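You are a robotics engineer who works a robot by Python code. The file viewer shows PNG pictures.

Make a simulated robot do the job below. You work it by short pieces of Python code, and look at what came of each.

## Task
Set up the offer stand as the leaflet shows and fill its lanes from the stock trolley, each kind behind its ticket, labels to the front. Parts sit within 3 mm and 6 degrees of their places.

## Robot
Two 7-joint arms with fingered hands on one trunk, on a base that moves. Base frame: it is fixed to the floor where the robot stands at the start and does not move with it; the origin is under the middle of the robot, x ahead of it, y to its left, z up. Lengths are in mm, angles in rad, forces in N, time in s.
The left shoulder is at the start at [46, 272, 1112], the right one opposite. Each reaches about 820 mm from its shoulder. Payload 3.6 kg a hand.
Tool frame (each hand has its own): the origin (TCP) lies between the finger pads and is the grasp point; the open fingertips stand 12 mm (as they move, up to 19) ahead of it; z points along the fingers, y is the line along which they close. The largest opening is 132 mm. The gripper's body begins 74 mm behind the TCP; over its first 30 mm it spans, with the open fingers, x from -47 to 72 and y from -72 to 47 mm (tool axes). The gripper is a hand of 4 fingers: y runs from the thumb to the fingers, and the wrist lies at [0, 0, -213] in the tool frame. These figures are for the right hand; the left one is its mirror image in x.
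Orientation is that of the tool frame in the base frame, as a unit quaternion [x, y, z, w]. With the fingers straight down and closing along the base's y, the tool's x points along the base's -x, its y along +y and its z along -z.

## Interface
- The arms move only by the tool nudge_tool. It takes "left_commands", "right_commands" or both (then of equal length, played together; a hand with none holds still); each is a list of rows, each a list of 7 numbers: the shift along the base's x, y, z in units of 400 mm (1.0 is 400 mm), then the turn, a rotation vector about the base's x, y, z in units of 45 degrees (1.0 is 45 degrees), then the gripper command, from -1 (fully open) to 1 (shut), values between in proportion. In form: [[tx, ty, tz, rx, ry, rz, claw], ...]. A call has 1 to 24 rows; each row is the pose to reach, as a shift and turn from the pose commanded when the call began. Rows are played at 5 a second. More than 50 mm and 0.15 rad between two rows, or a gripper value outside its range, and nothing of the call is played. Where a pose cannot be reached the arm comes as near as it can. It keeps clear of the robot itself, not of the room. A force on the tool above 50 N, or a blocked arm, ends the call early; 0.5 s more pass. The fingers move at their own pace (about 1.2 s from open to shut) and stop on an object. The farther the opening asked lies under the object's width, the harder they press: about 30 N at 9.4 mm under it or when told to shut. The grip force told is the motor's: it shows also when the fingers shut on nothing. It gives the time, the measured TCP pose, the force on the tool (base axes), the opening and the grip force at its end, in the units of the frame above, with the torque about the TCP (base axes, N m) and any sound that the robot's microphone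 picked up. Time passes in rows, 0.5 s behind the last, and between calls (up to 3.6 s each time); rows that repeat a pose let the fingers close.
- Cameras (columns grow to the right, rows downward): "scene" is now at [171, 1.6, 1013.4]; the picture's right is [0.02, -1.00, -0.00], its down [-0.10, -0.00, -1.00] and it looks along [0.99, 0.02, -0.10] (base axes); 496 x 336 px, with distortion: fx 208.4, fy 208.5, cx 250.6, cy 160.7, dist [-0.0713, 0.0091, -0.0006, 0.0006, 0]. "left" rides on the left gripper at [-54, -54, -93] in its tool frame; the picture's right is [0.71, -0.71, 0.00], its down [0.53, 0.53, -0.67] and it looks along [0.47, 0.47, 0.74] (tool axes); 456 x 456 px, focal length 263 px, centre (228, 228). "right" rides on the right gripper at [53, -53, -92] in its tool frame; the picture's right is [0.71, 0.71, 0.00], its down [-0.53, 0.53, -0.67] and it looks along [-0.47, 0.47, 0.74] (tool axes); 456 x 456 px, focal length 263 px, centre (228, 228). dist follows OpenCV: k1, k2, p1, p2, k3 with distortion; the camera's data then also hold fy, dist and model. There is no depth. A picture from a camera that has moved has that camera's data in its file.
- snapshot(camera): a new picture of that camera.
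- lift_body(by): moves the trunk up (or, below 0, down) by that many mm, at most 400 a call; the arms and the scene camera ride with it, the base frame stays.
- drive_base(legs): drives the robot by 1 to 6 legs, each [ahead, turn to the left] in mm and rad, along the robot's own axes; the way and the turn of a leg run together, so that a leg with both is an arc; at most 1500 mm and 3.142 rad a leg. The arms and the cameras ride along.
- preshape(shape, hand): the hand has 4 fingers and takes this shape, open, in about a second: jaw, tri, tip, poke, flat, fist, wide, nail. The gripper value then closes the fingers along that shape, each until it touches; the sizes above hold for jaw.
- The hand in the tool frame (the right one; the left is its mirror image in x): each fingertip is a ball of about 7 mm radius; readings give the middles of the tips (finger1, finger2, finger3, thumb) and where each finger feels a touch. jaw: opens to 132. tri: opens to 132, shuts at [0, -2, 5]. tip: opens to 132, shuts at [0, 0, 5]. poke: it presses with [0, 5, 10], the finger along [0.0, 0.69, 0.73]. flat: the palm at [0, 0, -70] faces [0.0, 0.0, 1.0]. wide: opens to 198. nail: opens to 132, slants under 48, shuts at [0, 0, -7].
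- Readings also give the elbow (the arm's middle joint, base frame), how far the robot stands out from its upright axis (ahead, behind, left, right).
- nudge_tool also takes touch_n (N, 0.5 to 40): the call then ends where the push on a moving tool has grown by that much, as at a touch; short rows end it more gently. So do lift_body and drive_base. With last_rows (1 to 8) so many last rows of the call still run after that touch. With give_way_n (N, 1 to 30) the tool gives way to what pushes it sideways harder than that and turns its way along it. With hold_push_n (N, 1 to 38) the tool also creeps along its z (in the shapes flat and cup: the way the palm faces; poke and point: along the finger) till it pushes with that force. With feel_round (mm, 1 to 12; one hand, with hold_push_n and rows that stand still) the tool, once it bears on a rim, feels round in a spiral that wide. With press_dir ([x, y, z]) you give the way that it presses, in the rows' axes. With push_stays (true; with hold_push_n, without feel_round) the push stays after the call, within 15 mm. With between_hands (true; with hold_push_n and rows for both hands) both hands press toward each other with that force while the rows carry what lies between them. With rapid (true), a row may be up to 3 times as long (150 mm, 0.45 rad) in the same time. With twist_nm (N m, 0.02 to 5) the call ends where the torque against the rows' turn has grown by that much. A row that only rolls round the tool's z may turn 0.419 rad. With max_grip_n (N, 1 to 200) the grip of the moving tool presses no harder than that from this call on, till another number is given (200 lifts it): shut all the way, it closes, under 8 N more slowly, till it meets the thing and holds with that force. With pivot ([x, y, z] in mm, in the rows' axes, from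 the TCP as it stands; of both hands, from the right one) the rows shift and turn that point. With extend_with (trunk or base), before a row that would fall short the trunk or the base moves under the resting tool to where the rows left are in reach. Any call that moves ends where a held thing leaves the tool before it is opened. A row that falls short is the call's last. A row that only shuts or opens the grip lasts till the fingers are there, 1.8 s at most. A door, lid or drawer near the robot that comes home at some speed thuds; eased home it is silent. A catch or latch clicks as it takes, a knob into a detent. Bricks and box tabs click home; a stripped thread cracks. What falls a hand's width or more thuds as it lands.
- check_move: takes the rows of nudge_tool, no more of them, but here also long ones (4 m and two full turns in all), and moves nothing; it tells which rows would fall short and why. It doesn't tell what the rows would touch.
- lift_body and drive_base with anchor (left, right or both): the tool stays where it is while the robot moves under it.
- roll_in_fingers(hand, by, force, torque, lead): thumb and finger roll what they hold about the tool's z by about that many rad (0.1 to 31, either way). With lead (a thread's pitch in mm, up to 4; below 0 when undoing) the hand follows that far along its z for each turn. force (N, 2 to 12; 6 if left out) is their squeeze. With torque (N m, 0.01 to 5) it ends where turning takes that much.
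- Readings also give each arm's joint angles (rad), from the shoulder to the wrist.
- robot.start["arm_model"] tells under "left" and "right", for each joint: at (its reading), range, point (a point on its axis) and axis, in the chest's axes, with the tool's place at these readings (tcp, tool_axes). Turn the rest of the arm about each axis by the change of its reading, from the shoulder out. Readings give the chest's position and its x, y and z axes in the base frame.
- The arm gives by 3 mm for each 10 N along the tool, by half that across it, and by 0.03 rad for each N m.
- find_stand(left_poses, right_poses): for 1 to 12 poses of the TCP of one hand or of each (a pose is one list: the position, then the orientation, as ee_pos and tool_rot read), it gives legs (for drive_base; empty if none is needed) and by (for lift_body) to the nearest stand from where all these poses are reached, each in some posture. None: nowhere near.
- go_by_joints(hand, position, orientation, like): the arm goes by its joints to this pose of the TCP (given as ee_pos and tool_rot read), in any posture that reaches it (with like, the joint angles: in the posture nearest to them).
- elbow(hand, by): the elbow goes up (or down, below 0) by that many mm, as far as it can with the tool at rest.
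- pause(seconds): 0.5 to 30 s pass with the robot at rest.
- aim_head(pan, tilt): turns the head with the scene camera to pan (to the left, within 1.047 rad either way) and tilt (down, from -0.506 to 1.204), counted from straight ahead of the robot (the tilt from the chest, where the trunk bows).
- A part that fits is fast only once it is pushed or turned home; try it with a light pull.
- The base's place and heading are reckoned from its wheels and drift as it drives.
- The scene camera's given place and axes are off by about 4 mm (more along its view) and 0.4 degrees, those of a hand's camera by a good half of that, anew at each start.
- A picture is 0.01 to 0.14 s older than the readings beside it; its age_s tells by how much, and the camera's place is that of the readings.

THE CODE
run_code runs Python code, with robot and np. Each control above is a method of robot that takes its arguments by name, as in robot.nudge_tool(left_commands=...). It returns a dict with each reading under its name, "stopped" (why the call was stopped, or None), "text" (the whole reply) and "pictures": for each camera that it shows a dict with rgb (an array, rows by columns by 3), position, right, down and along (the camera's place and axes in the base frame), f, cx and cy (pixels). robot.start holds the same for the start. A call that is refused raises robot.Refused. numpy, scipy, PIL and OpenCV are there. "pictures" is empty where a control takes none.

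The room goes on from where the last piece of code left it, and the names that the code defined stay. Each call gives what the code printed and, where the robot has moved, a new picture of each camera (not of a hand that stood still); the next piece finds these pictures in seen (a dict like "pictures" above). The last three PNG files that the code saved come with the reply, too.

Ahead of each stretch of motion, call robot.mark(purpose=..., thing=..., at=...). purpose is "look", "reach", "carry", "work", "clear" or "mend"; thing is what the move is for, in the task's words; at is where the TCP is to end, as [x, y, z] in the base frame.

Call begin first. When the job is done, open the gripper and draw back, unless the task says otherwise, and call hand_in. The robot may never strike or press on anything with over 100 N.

Request:
begin()

```text
The code runs in /workdir/runs/start0.
clock: 0.0
left_ee_pos: [417.5, 33.7, 1282.5]
left_tool_rot: [0.0, 1.0, 0.0, 0.0]
left_contact_force: [0.5, 0.5, -0.1]
left_ft_torque: [-0.01, -0.01, -0.01]
left_grip_width: 131.8
left_grasp_force: 0.0
left_shape: jaw
left_fingertips: [[-72.5, -0.8, 4.9], [0.4, 72.5, 5.0], [73.2, 0.5, 4.8], [0.2, -72.9, 5.3]]
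left_joint angles: [2.566, 0.431, -1.794, 0.675, -0.604, 2.012, -0.737]
left_elbow: [235.1, 206.7, 1351.6]
right_ee_pos: [387.0, -325.4, 1204.8]
right_tool_rot: [-0.001, 1.0, 0.0, 0.0]
right_contact_force: [-1.5, 0.3, -0.3]
right_ft_torque: [-0.03, 0.02, 0.0]
right_grip_width: 131.9
right_grasp_force: 0.1
right_shape: jaw
right_fingertips: [[71.9, -0.5, 4.7], [-0.1, 71.8, 5.8], [-71.3, 0.3, 4.4], [-0.2, -72.6, 5.5]]
right_joint angles: [2.253, 1.382, -1.457, 1.592, -0.944, 2.011, 2.374]
right_elbow: [192.3, -487.3, 1280.4]
trunk travel left (down, up): [-354.0, 322.0]
robot x, y, heading: [1.8, 2.4, -0.001]
stands out: [499.0, 259.0, 339.0, 562.0]
chest position: [13.5, -0.0, 1076.5]
chest axes: [[0.9981, 0.0, -0.0611], [0.0, 1.0, 0.0], [0.0611, 0.0, 0.9981]]
head pan, tilt: [0.017, 0.098]
at 0 s; pictures: scene, right, left
```

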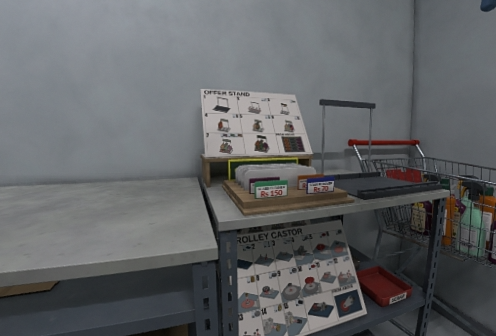

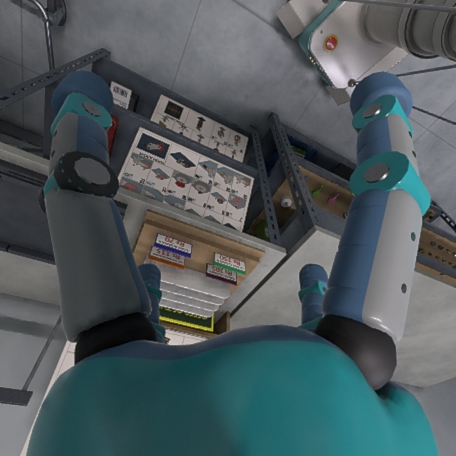

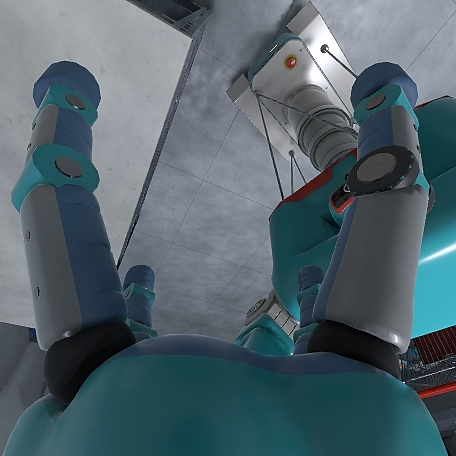

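```python
import numpy as np, cv2, json
from PIL import Image
s=robot.start
print(s.keys())
for k,v in s.items():
    if k not in('pictures','text'): print(k,v)
for c,p in s['pictures'].items():
    print(c,{k:v for k,v in p.items() if k!='rgb'})
im=s['pictures']['scene']['rgb']
Image.fromarray(im).resize((496*3,336*3),Image.LANCZOS).save('a.png')
Image.fromarray(im[80:225,190:340]).resize((150*8,145*8),Image.LANCZOS).save('b.png')
```

```text
dict_keys(['stopped', 'text', 'clock', 'left_ee_pos', 'left_tool_rot', 'left_contact_force', 'left_ft_torque', 'left_grip_width', 'left_grasp_force', 'left_shape', 'left_fingertips', 'left_joint angles', 'left_elbow', 'right_ee_pos', 'right_tool_rot', 'right_contact_force', 'right_ft_torque', 'right_grip_width', 'right_grasp_force', 'right_shape', 'right_fingertips', 'right_joint angles', 'right_elbow', 'trunk travel left (down, up)', 'robot x, y, heading', 'stands out', 'chest position', 'chest axes', 'head pan, tilt', 'pictures', 'arm_model'])
stopped None
clock 0.0
left_ee_pos [417.5, 33.7, 1282.5]
left_tool_rot [0.0, 1.0, 0.0, 0.0]
left_contact_force [0.5, 0.5, -0.1]
left_ft_torque [-0.01, -0.01, -0.01]
left_grip_width 131.8
left_grasp_force 0.0
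left_shape jaw
left_fingertips [[-72.5, -0.8, 4.9], [0.4, 72.5, 5.0], [73.2, 0.5, 4.8], [0.2, -72.9, 5.3]]
left_joint angles [2.566, 0.431, -1.794, 0.675, -0.604, 2.012, -0.737]
left_elbow [235.1, 206.7, 1351.6]
right_ee_pos [387.0, -325.4, 1204.8]
right_tool_rot [-0.001, 1.0, 0.0, 0.0]
right_contact_force [-1.5, 0.3, -0.3]
right_ft_torque [-0.03, 0.02, 0.0]
right_grip_width 131.9
right_grasp_force 0.1
right_shape jaw
right_fingertips [[71.9, -0.5, 4.7], [-0.1, 71.8, 5.8], [-71.3, 0.3, 4.4], [-0.2, -72.6, 5.5]]
right_joint angles [2.253, 1.382, -1.457, 1.592, -0.944, 2.011, 2.374]
right_elbow [192.3, -487.3, 1280.4]
trunk travel left (down, up) [-354.0, 322.0]
robot x, y, heading [1.8, 2.4, -0.001]
stands out [499.0, 259.0, 339.0, 562.0]
chest position [13.5, -0.0, 1076.5]
chest axes [[0.9981, 0.0, -0.0611], [0.0, 1.0, 0.0], [0.0611, 0.0, 0.9981]]
head pan, tilt [0.017, 0.098]
arm_model {'left': {'at': [2.56651, 0.43092, -1.79385, 0.67457, -0.60371, 2.01167, -0.73688], 'range': [[-1.15192, 2.96706], [-0.40143, 2.56563], [-2.56563, 2.56563], [0.03491, 2.51327], [-2.86234, 2.86234], [-2.00713, 2.00713], [-3.00197, 3.00197]], 'point': [[19.0, 214.6, 1.4], [29.9, 271.7, 36.8], [80.3, 260.4, 114.8], [205.4, 207.1, 288.2], [262.9, 164.2, 353.0], [376.5, 33.2, 444.0], [379.9, 33.1, 389.2]], 'axis': [[0.0002, -0.9554, -0.2955], [-0.8395, -0.1607, 0.519], [-0.5386, 0.1212, -0.8338], [0.803, 0.3734, -0.4645], [-0.58, 0.6691, -0.4647], [0.7389, 0.6722, 0.0456], [-0.0627, 0.0011, 0.998]], 'slides': [False, False, False, False, False, False, False], 'tcp': [389.8, 32.9, 231.6], 'tool_axes': [[-0.998, -0.0004, -0.0627], [-0.0003, 1.0, -0.0012], [0.0627, -0.0011, -0.998]]}, 'right': {'at': [2.25374, 1.38178, -1.45735, 1.59139, -0.94475, 2.01114, 2.37382], 'range': [[-1.15192, 2.96706],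 [-0.40143, 2.56563], [-2.56563, 2.56563], [0.03491, 2.51327], [-2.86234, 2.86234], [-2.00713, 2.00713], [-3.00197, 3.00197]], 'point': [[19.0, -214.5, 1.5], [34.6, -272.9, 32.8], [68.7, -343.6, 83.8], [165.9, -490.1, 216.5], [232.3, -451.8, 275.4], [350.0, -324.3, 366.3], [353.4, -324.3, 311.4]], 'axis': [[-0.0002, -0.9553, 0.2956], [0.6316, -0.2293, -0.7406], [0.364, -0.7557, 0.5444], [-0.705, 0.1584, 0.6913], [0.601, 0.6508, 0.4639], [-0.7181, 0.6945, -0.044], [0.0612, 0.0, -0.9981]], 'slides': [False, False, False, False, False, False, False], 'tcp': [363.0, -324.3, 153.8], 'tool_axes': [[-0.9981, 0.0, -0.0612], [0.0, 1.0, 0.0], [0.0612, 0.0, -0.9981]]}}
scene {'position': array([ 171. ,    1.6, 1013.4]), 'right': array([ 1.760e-02, -9.998e-01, -1.000e-04]), 'down': array([-0.0987, -0.0017, -0.9951]), 'along': array([ 0.995 ,  0.0175, -0.0987]), 'f': 208.4, 'cx': 250.6, 'cy': 160.7, 'fy': 208.5, 'dist': array([-0.0713,  0.0091, -0.0006,  0.0006,  0.    ]), 'model': 'radial', 'age_s': 0.047}
right {'position': array([ 333.4, -378. , 1297.4]), 'right': array([-7.072e-01,  7.070e-01,  5.000e-04]), 'down': array([0.5259, 0.5257, 0.6687]), 'along': array([ 0.4726,  0.4731, -0.7435]), 'f': 262.9, 'cx': 228.0, 'cy': 228.0, 'age_s': 0.015}
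left {'position': array([ 472.1,  -21.8, 1375.9]), 'right': array([-7.056e-01, -7.086e-01,  1.000e-04]), 'down': array([-0.5281,  0.5259,  0.6668]), 'along': array([-0.4726,  0.4705, -0.7453]), 'f': 262.9, 'cx': 228.0, 'cy': 228.0, 'age_s': 0.027}
at 0 s; pictures: a.png, b.png
```

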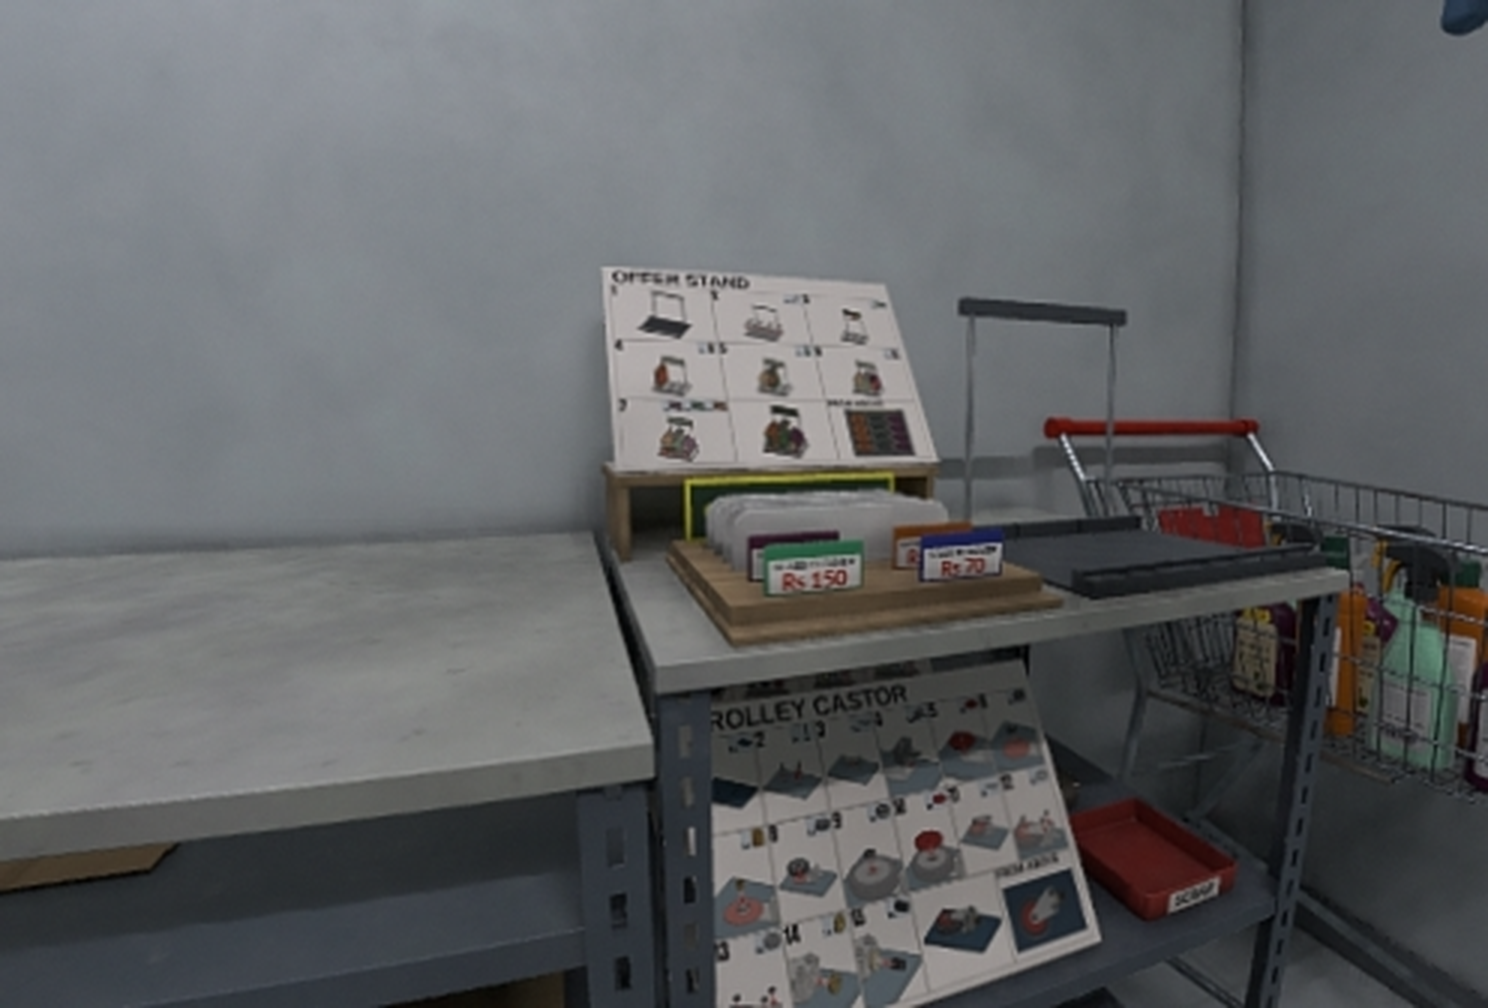

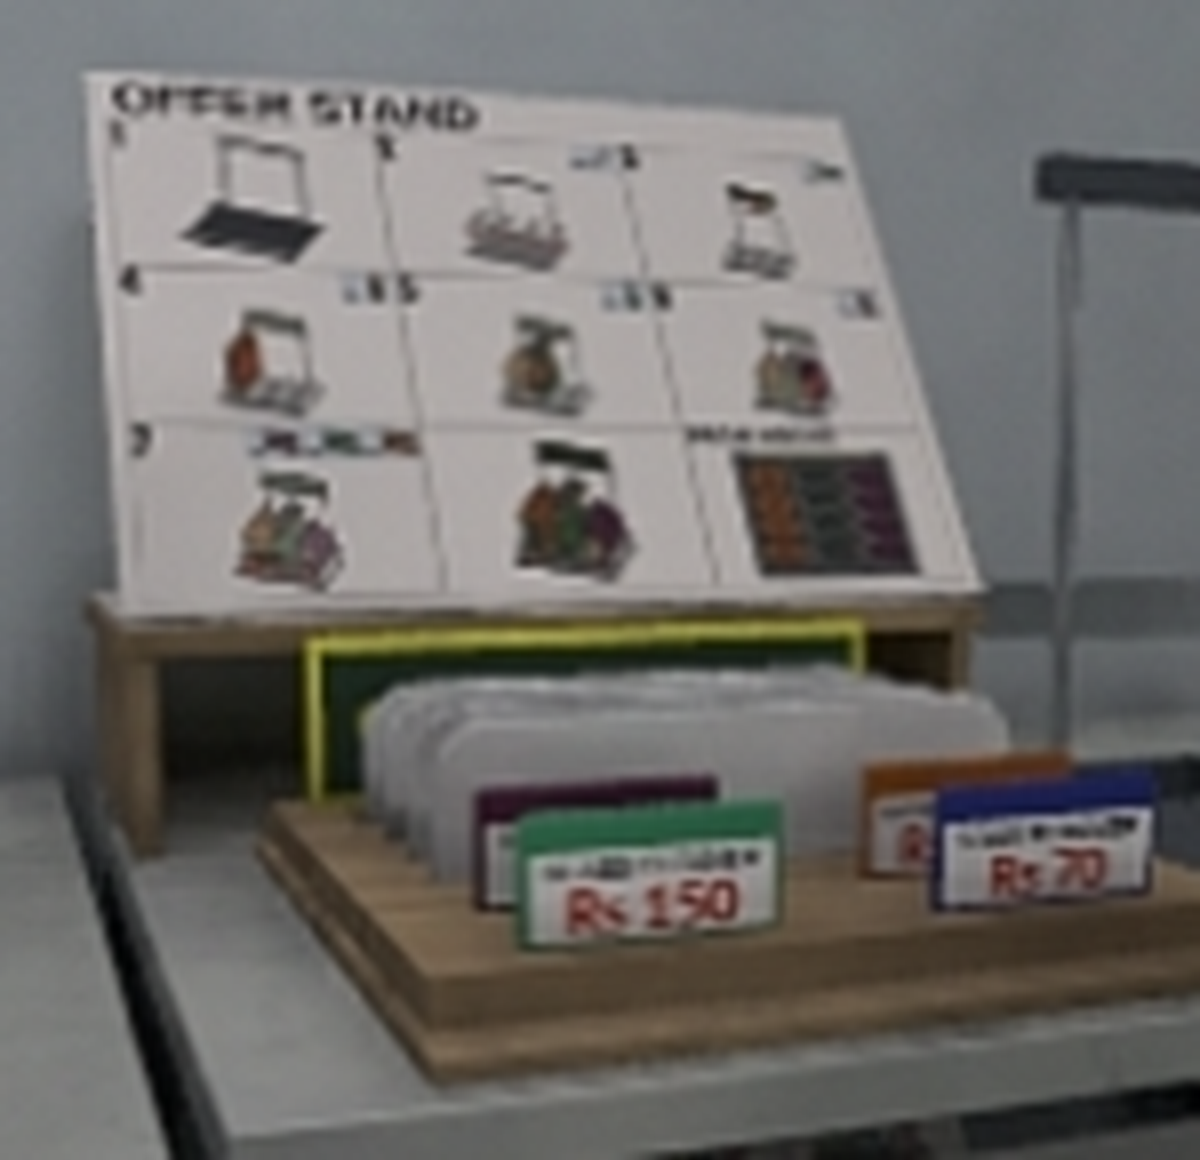

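```python
import pickle, os
from scipy.spatial.transform import Rotation as Rot
np.set_printoptions(precision=1,suppress=True,linewidth=160)
def Rcam(p): return np.array([p['right'],p['down'],p['along']])
def proj(p,X):
    X=np.atleast_2d(np.array(X,float))
    c=(X-p['position'])@Rcam(p).T
    x=c[:,0]/c[:,2];y=c[:,1]/c[:,2]
    if 'dist' in p and p['dist'] is not None:
        k1,k2,p1,p2,k3=p['dist'];r2=x*x+y*y
        f=1+k1*r2+k2*r2*r2+k3*r2**3
        x,y=x*f+2*p1*x*y+p2*(r2+2*x*x), y*f+p1*(r2+2*y*y)+2*p2*x*y
    return np.c_[p['f']*x+p['cx'],p.get('fy',p['f'])*y+p['cy']]
def ray(p,uv):
    K=np.array([[p['f'],0,p['cx']],[0,p.get('fy',p['f']),p['cy']],[0,0,1.]])
    d=p.get('dist')
    if d is None: d=np.zeros(5)
    q=cv2.undistortPointsIter(np.array(uv,float).reshape(-1,1,2),K,np.array(d,float),None,None,(3,50,1e-9)).reshape(-1,2)
    v=np.c_[q,np.ones(len(q))]@Rcam(p)
    v/=np.linalg.norm(v,axis=1)[:,None]
    return v[0] if np.ndim(uv)==1 else v
def onz(p,uv,z):
    v=ray(p,uv); return p['position']+v*((z-p['position'][2])/v[...,2])[...,None]
def onplane(p,uv,P0,n):
    v=ray(p,uv); n=np.array(n,float); return p['position']+v*(((np.array(P0)-p['position'])@n)/(v@n))[...,None]
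def tri(*obs):
    A=np.zeros((3,3));b=np.zeros(3)
    for p,uv in obs:
        v=ray(p,uv);M=np.eye(3)-np.outer(v,v);A+=M;b+=M@p['position']
    X=np.linalg.solve(A,b)
    return X,[np.round(proj(p,X)[0]-uv,1).tolist() for p,uv in obs]
from PIL import ImageDraw
def zoom(p,box=None,k=4,name='a.png',grid=True,pts=None,gain=1.0,step=None,lines=None):
    im=p['rgb'] if isinstance(p,dict) else p
    H,W=im.shape[:2]
    if box is None: box=(0,0,W,H)
    x0,y0,x1,y1=[int(b) for b in box];x0=max(x0,0);y0=max(y0,0);x1=min(x1,W);y1=min(y1,H)
    c=np.clip(im[y0:y1,x0:x1].astype(float)*gain,0,255).astype(np.uint8)
    I=Image.fromarray(c).resize(((x1-x0)*k,(y1-y0)*k),Image.BICUBIC)
    d=ImageDraw.Draw(I)
    T=lambda u,v:((u-x0+.5)*k,(v-y0+.5)*k)
    if grid:
        st=step or (10 if k>=5 else 20 if k>=3 else 50)
        for u in range((x0//st+1)*st,x1,st):
            X=T(u,0)[0]; d.line([(X,0),(X,8)],fill=(255,255,0)); d.text((X+2,8),str(u),fill=(255,255,0))
        for v in range((y0//st+1)*st,y1,st):
            Y=T(0,v)[1]; d.line([(0,Y),(8,Y)],fill=(255,255,0)); d.text((10,Y-5),str(v),fill=(255,255,0))
        for u in range((x0//st+1)*st,x1,st):
            for v in range((y0//st+1)*st,y1,st):
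                X,Y=T(u,v); d.point([(X,Y),(X+1,Y),(X-1,Y),(X,Y+1),(X,Y-1)],fill=(0,255,255))
    if pts is not None:
        for u,v in pts:
            X,Y=T(u,v); d.ellipse([X-3,Y-3,X+3,Y+3],outline=(255,0,0))
    if lines is not None:
        for L in lines:
            d.line([T(*q) for q in L],fill=(255,0,255))
    I.save(name)
P0=robot.start['pictures']
zoom(P0['right'],(100,90,330,350),5,'a.png',gain=1.4)
zoom(P0['scene'],(180,80,496,260),5,'b.png',gain=1.4)
```

```text
at 0 s; pictures: a.png, b.png
```

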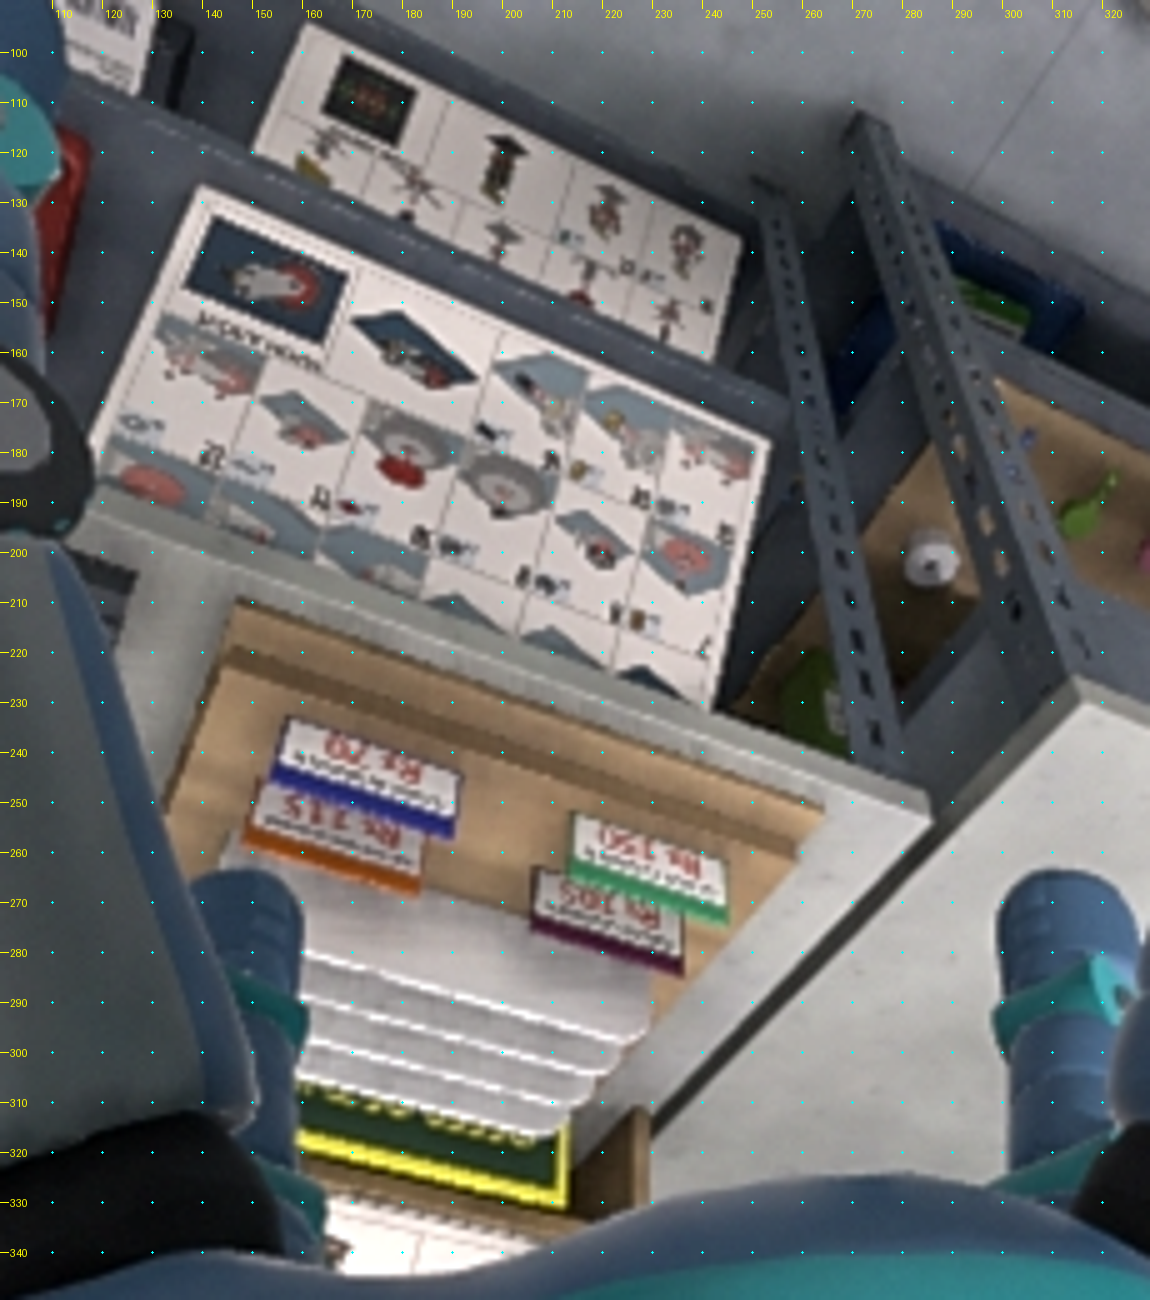

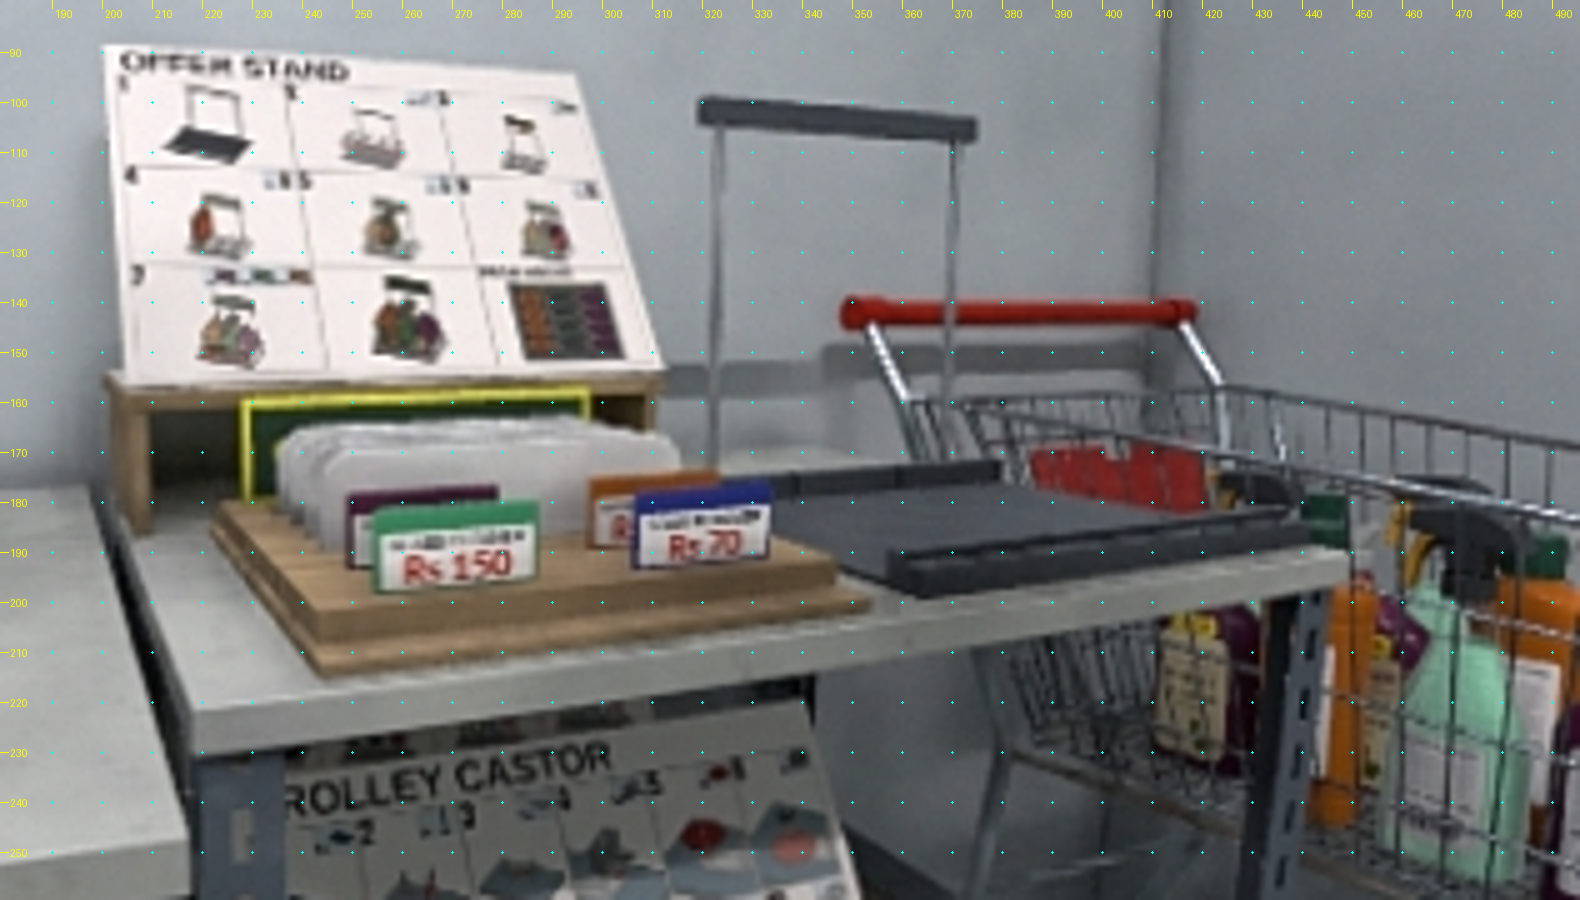

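```python
S,R_=P0['scene'],P0['right']
for n,a,b in [('table corner',(217.5,221.5),(286,253.5)),('tray FL top',(243.5,211),(264,252.5)),('tray FR top',(354,199.5),(146.5,209.5)),('green TL',(254,181),(245,274.5)),('green TR',(287,179.5),(213,265)),('blue TL',(306.5,177),(190,257)),('blue TR',(333.5,175.5),(153,245.5)),('sign TL',(228,159),(213,331)),('left table corner',(217,247),(316,229))]:
    print(n,tri((S,a),(R_,b)))
```

```text
table corner (array([578.4,  75.7, 846.7]), [[0.4, 0.5], [0.2, 0.6]])
tray FL top (array([608.5,  23.4, 858.5]), [[0.6, 0.7], [0.2, 0.8]])
tray FR top (array([ 695.1, -258.2,  860.4]), [[-0.1, -0.0], [-0.0, -0.1]])
green TL (array([653.5,   0.2, 915.2]), [[0.8, 1.0], [0.4, 1.3]])
green TR (array([678.6, -79.7, 916.1]), [[0.2, 0.2], [0.0, 0.3]])
blue TL (array([ 693.5, -132.9,  918.5]), [[0.6, 0.7], [0.2, 1.0]])
blue TR (array([ 718.6, -211.1,  918.9]), [[0.3, 0.3], [0.1, 0.5]])
sign TL (array([855.6,  87.1, 949.3]), [[0.4, 0.5], [0.3, 0.8]])
left table corner (array([479.6,  59.3, 844.3]), [[0.6, 0.7], [0.2, 0.6]])
at 0 s; pictures: none, as the robot has not moved
```

```python
print(onz(S,(449,189),847), onz(S,(364,199),847), onz(S,(442,186),855))
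robot.mark(purpose="look",thing="offer stand and stock trolley",at=[387,-325,1455])
r=robot.lift_body(by=250)
print(r['text'])
r=robot.aim_head(pan=-0.6,tilt=0.55)
print(r['text'])
P1=robot.snapshot(camera='scene')['pictures']['scene']
zoom(P1,None,3,'a.png',gain=1.3)
```

```text
[ 852.6 -680.3  847. ] [ 744.6 -312.2  847. ] [ 865.9 -664.9  855. ]
clock: 3.3
left_ee_pos: [417.4, 32.1, 1531.7]
left_tool_rot: [0.0, 1.0, 0.0, 0.0]
left_contact_force: [0.4, -0.2, 0.5]
left_ft_torque: [0.01, 0.03, -0.05]
left_grip_width: 131.8
left_grasp_force: 0.0
left_shape: jaw
left_fingertips: [[-72.5, -0.8, 4.9], [0.4, 72.5, 5.0], [73.2, 0.5, 4.8], [0.2, -72.9, 5.3]]
left_joint angles: [2.548, 0.339, -2.07, 0.555, -0.387, 2.007, -0.873]
left_elbow: [218.7, 183.6, 1600.0]
right_ee_pos: [387.1, -324.4, 1455.3]
right_tool_rot: [-0.001, 1.0, 0.0, -0.001]
right_contact_force: [0.1, 0.3, 0.0]
right_ft_torque: [-0.02, 0.0, -0.01]
right_grip_width: 131.9
right_grasp_force: 0.0
right_shape: jaw
right_fingertips: [[71.9, -0.5, 4.7], [-0.1, 71.8, 5.8], [-71.3, 0.3, 4.4], [-0.2, -72.6, 5.5]]
right_joint angles: [2.157, 1.337, -1.435, 1.546, -0.969, 2.007, 2.349]
right_elbow: [186.3, -484.6, 1534.3]
trunk travel left (down, up): [-604.0, 72.0]
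robot x, y, heading: [1.8, 2.4, -0.001]
stands out: [498.0, 259.0, 343.0, 557.0]
chest position: [0.9, 0.3, 1327.2]
chest axes: [[1.0, 0.0, -0.002], [0.0, 1.0, 0.0002], [0.002, -0.0002, 1.0]]
head pan, tilt: [0.017, 0.098]
clock: 4.7
left_ee_pos: [417.5, 32.5, 1532.2]
left_tool_rot: [0.0, 1.0, 0.0, 0.0]
left_contact_force: [-0.1, 0.1, -0.3]
left_ft_torque: [0.01, 0.0, 0.01]
left_grip_width: 131.8
left_grasp_force: 0.0
left_shape: jaw
left_fingertips: [[-72.5, -0.8, 4.9], [0.4, 72.5, 5.0], [73.2, 0.5, 4.8], [0.2, -72.9, 5.3]]
left_joint angles: [2.548, 0.337, -2.07, 0.552, -0.387, 2.009, -0.874]
left_elbow: [218.7, 183.6, 1600.0]
right_ee_pos: [386.0, -324.3, 1456.0]
right_tool_rot: [-0.001, 1.0, 0.0, -0.001]
right_contact_force: [-1.3, -0.2, -0.8]
right_ft_torque: [0.01, 0.01, 0.01]
right_grip_width: 131.9
right_grasp_force: 0.0
right_shape: jaw
right_fingertips: [[71.9, -0.5, 4.7], [-0.1, 71.8, 5.8], [-71.3, 0.3, 4.4], [-0.2, -72.6, 5.5]]
right_joint angles: [2.159, 1.339, -1.435, 1.545, -0.969, 2.011, 2.347]
right_elbow: [186.3, -484.6, 1534.3]
trunk travel left (down, up): [-604.0, 72.0]
robot x, y, heading: [1.8, 2.4, -0.001]
stands out: [499.0, 259.0, 343.0, 557.0]
chest position: [1.0, 0.5, 1327.3]
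chest axes: [[1.0, 0.0, -0.0021], [0.0, 1.0, 0.0001], [0.0021, -0.0001, 1.0]]
head pan, tilt: [-0.6, 0.55]
at 5 s; pictures: scene, right, left, a.png
```

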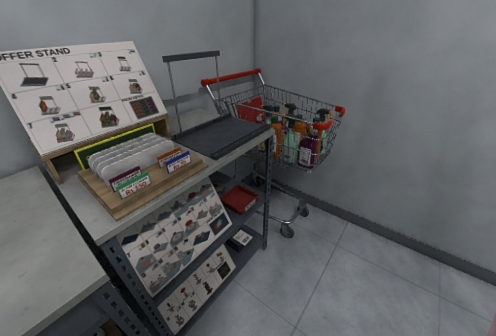

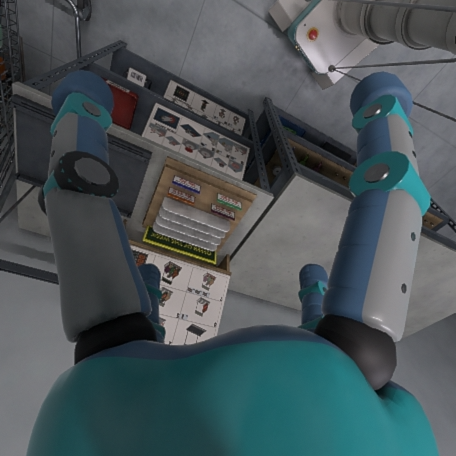

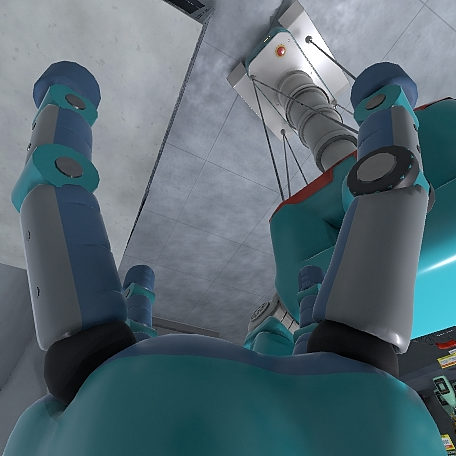

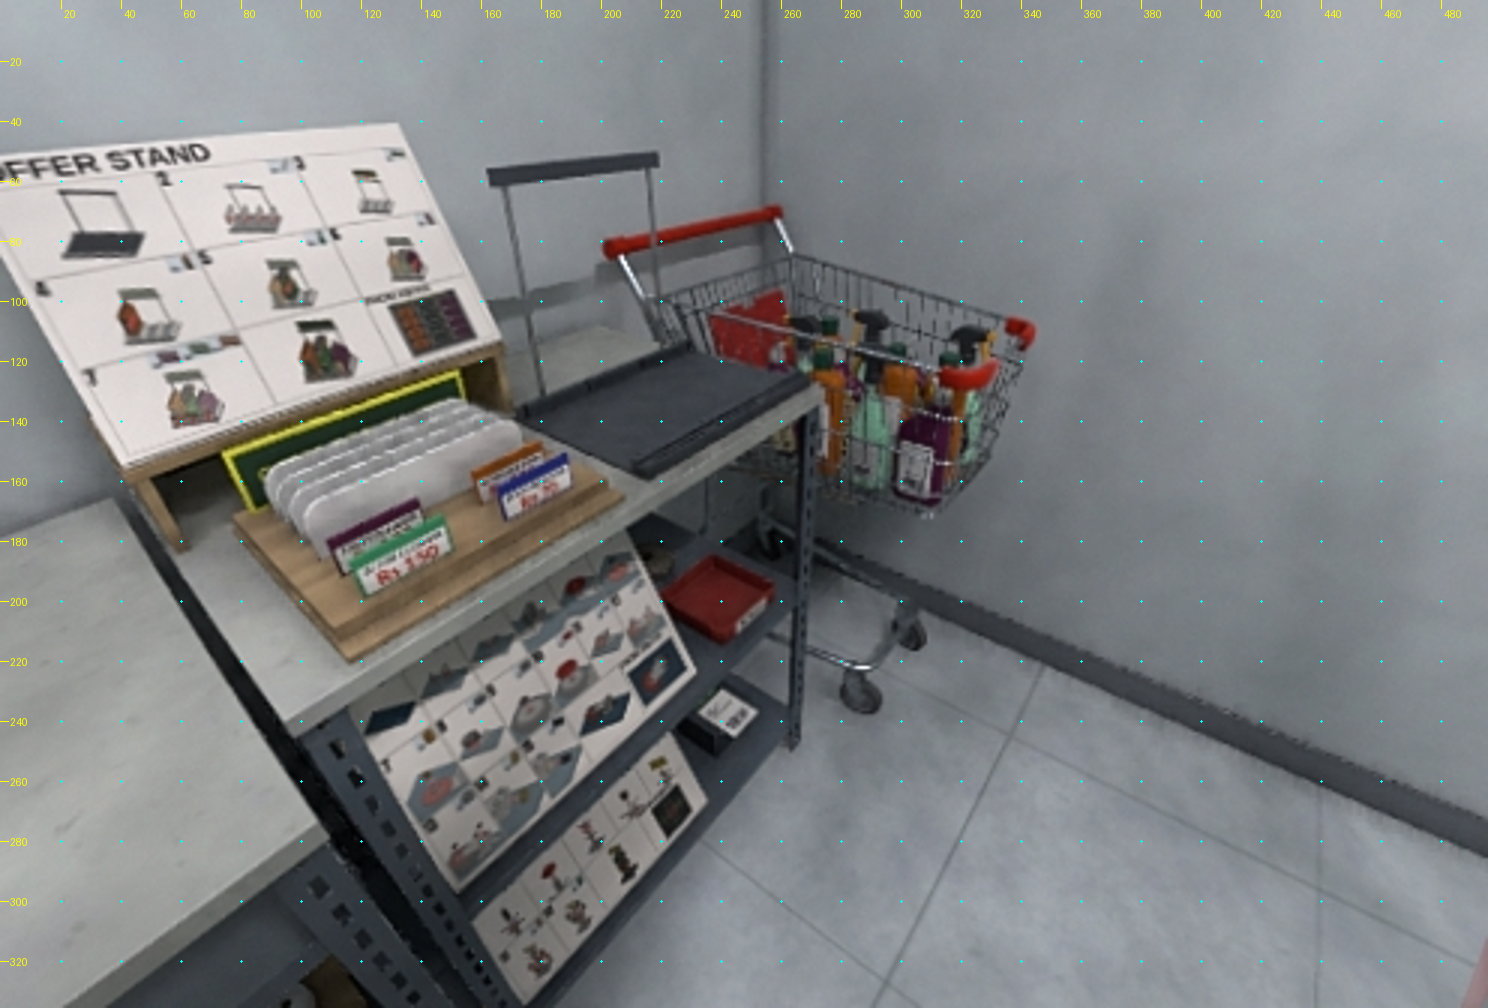

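```python
P1r=robot.snapshot(camera='right')['pictures']['right']
P1l=robot.snapshot(camera='left')['pictures']['left']
print({k:v for k,v in P1.items() if k!='rgb'})
for n,a,b in [('table corner',(217.5,221.5),(94.5,239)),('table FR',(449,189),(276,129)),('bar L',(319,99),(162,56)),('bar R',(375,103),(219,50)),('handle L',(348,142),(201,82)),('handle R',(419,142),(260,70)),('leaf TR',(294.5,94),(132.5,41)),('leaf BR',(312.5,153),(166.5,113.5)),('leaf BL',(205,156),(42,155.5)),('basket far R',(424,157),(264,85))]:
    print(n,tri((S,a),(P1,b)))
for n,uv in [('wall floor',(350,226)),('wall floor',(480,279)),('leg',(265,249)),('wheel1',(287,237)),('wheel2',(304,216))]:
    print(n,onz(P1,uv,0))
for uv in [(323,125),(342,109)]:
    for z in (800,850,900): print(uv,onz(P1,uv,z))
zoom(P1,(190,50,360,190),8,'a.png',gain=1.4)
zoom(P1,(0,30,180,165),8,'b.png',gain=1.2,grid=False)
zoom(P1r,(0,60,260,350),5,'c.png',gain=1.5)
```

```text
{'position': array([ 150.9,  -51.4, 1225.1]), 'right': array([-0.6, -0.8,  0. ]), 'down': array([-0.4,  0.3, -0.9]), 'along': array([ 0.7, -0.5, -0.5]), 'f': 208.4, 'cx': 250.6, 'cy': 160.7, 'fy': 208.5, 'dist': array([-0.1,  0. , -0. ,  0. ,  0. ]), 'model': 'radial', 'age_s': 0.041}
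table corner (array([581.1,  76.1, 846.6]), [[0.5, 0.1], [-0.5, 0.2]])
table FR (array([ 807.7, -637.8,  857.3]), [[0.6, 0.2], [-0.4, -0.1]])
bar L (array([ 968.7, -241.3, 1168. ]), [[-0.1, -0.0], [0.1, 0.0]])
bar R (array([1051.1, -504.4, 1171. ]), [[-0.5, -0.1], [0.4, 0.1]])
handle L (array([1272.1, -493.8, 1004.8]), [[-0.3, -0.1], [0.2, 0.1]])
handle R (array([ 1416.2, -1004.4,  1008. ]), [[-1.0, -0.2], [0.7, 0.2]])
leaf TR (array([1114.1, -176.4, 1217.2]), [[-0.0, 0.0], [0.0, 0.0]])
leaf BR (array([ 971.4, -220.7,  964.7]), [[-0.5, -0.1], [0.5, 0.1]])
leaf BL (array([848.8, 161.8, 961.1]), [[0.5, 0.1], [-0.7, 0.1]])
basket far R (array([1332.3, -976.5,  921.8]), [[-0.6, -0.2], [0.4, 0.1]])
wall floor [  595.5 -1266.2     0. ]
wall floor [ -151.1 -1556.7     0. ]
leg [ 809.9 -619.8    0. ]
wheel1 [ 798.5 -808.     0. ]
wheel2 [  870.6 -1055.8     0. ]
(323, 125) [ 806.9 -981.8  800. ]
(323, 125) [ 729.7 -872.4  850. ]
(323, 125) [ 652.6 -763.   900. ]
(342, 109) [  923.9 -1326.9   800. ]
(342, 109) [  833.  -1176.9   850. ]
(342, 109) [  742.  -1026.9   900. ]
at 5 s; pictures: a.png, b.png, c.png
```

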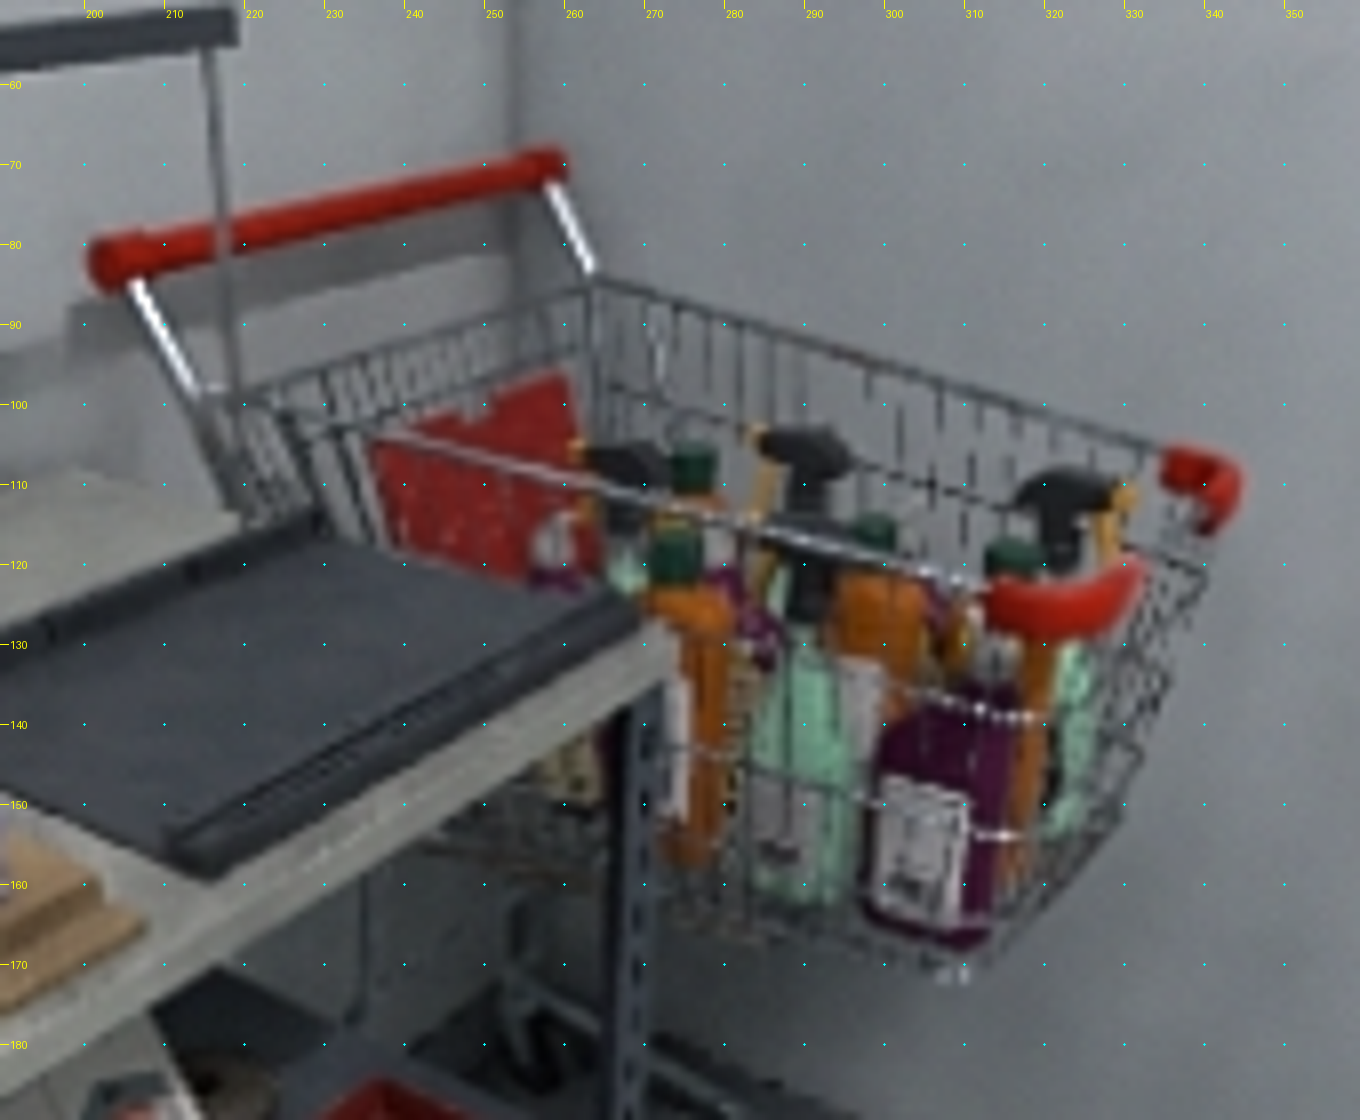

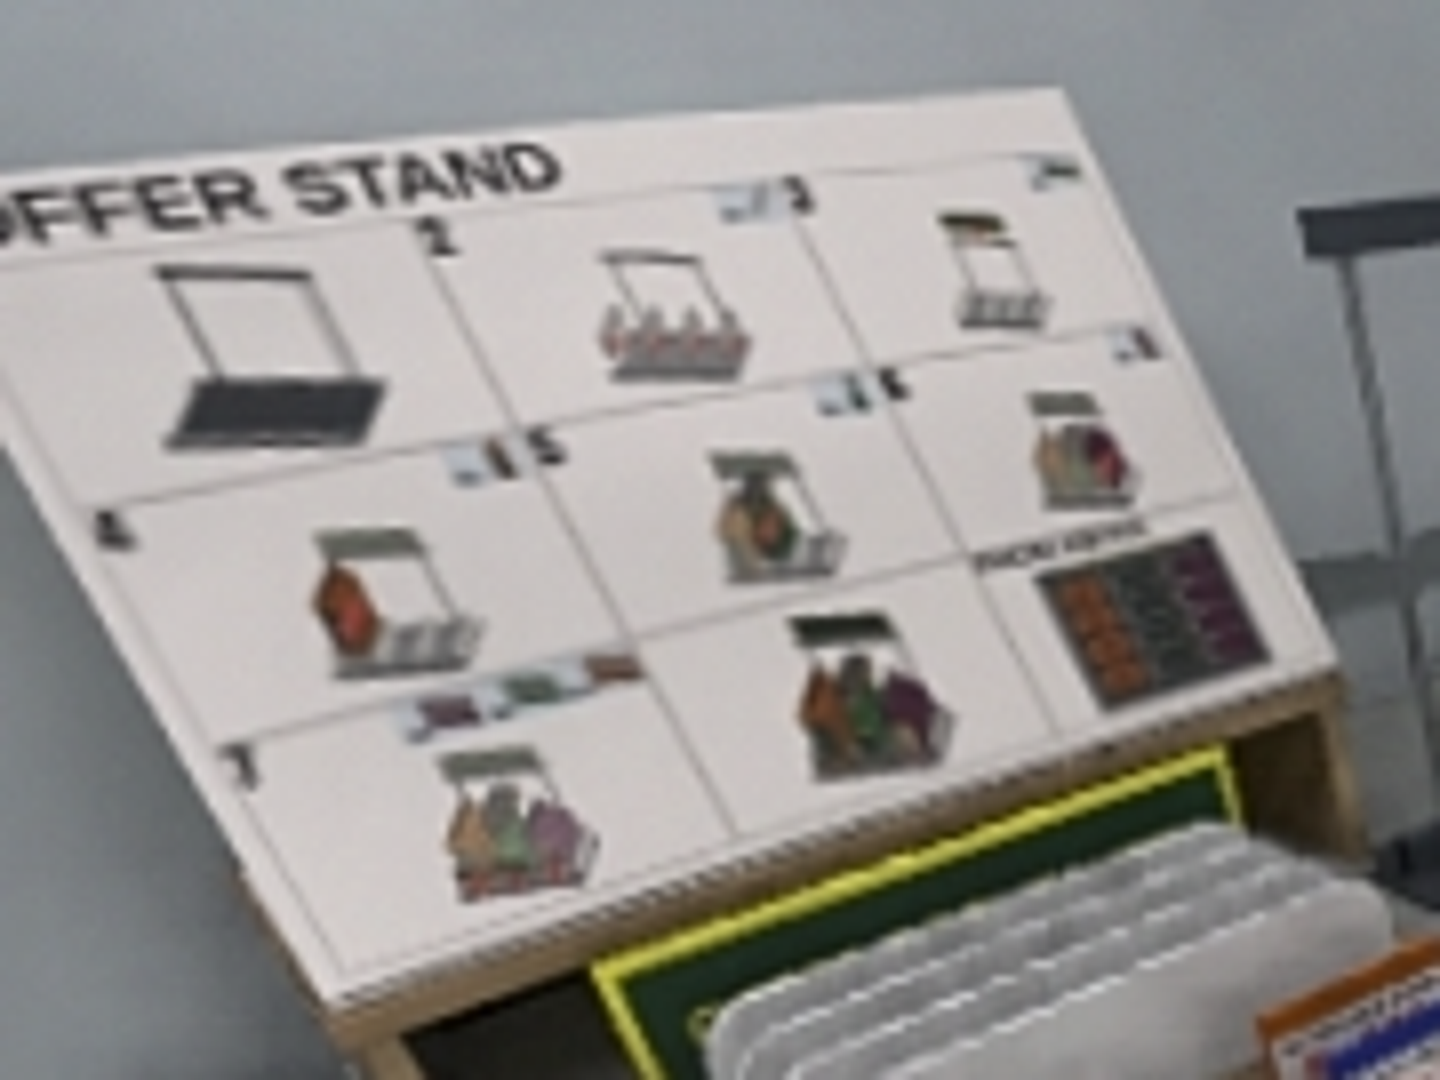

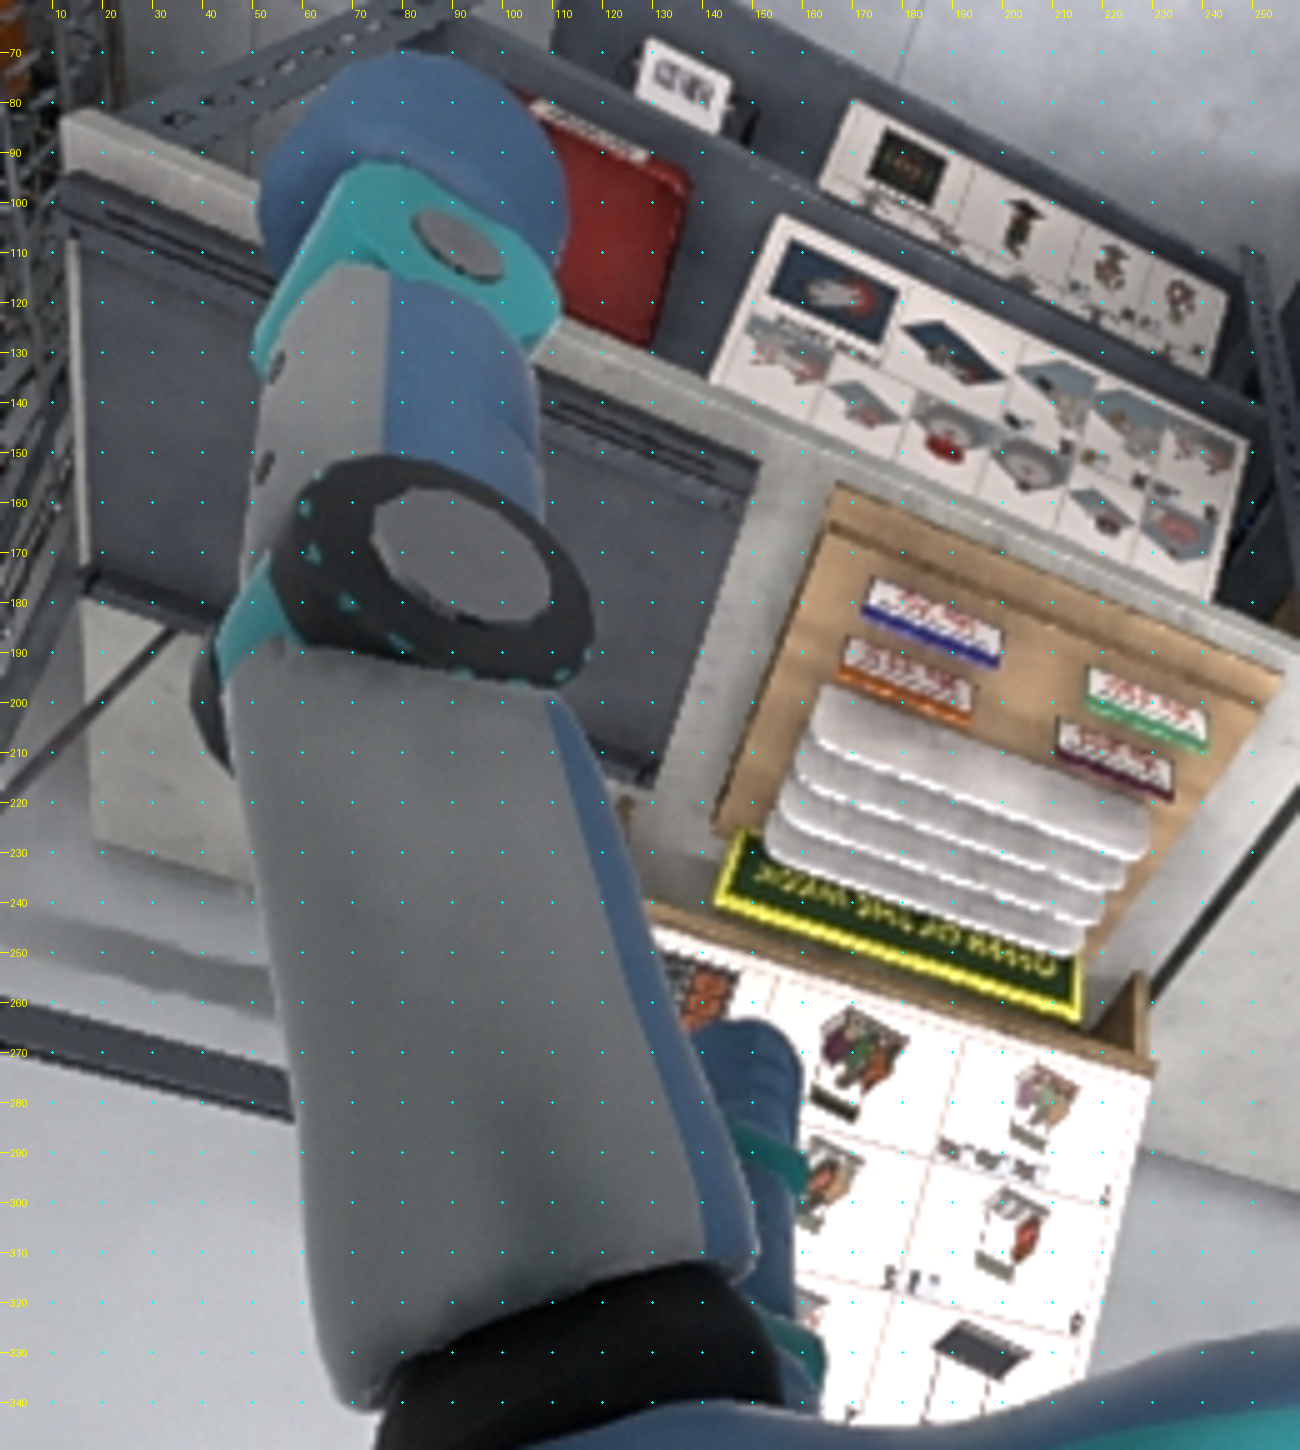

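```python
np.set_printoptions(precision=3,suppress=True,linewidth=160)
zoom(P0['left'],(200,0,456,260),5,'a.png',gain=1.2)
zoom(P0['right'],(230,0,456,160),5,'b.png',gain=1.2)
zoom(P1l,None,3,'c.png',gain=1.2)
for uv in [(226,92),(312,0),(262,135),(280,40),(250,70)]:
    print(uv,[onz(P0['left'],uv,z) for z in (100,200)])
```

```text
(226, 92) [array([245.014, 216.751, 100.   ]), array([262.812, 198.054, 200.   ])]
(312, 0) [array([ 240.689, -226.162,  100.   ]), array([ 258.826, -210.145,  200.   ])]
(262, 135) [array([-18.199, 228.946, 100.   ]), array([ 20.229, 209.294, 200.   ])]
(280, 40) [array([227.259, -69.541, 100.   ]), array([246.449, -65.799, 200.   ])]
(250, 70) [array([233.556,  84.124, 100.   ]), array([252.252,  75.823, 200.   ])]
at 5 s; pictures: a.png, b.png, c.png
```

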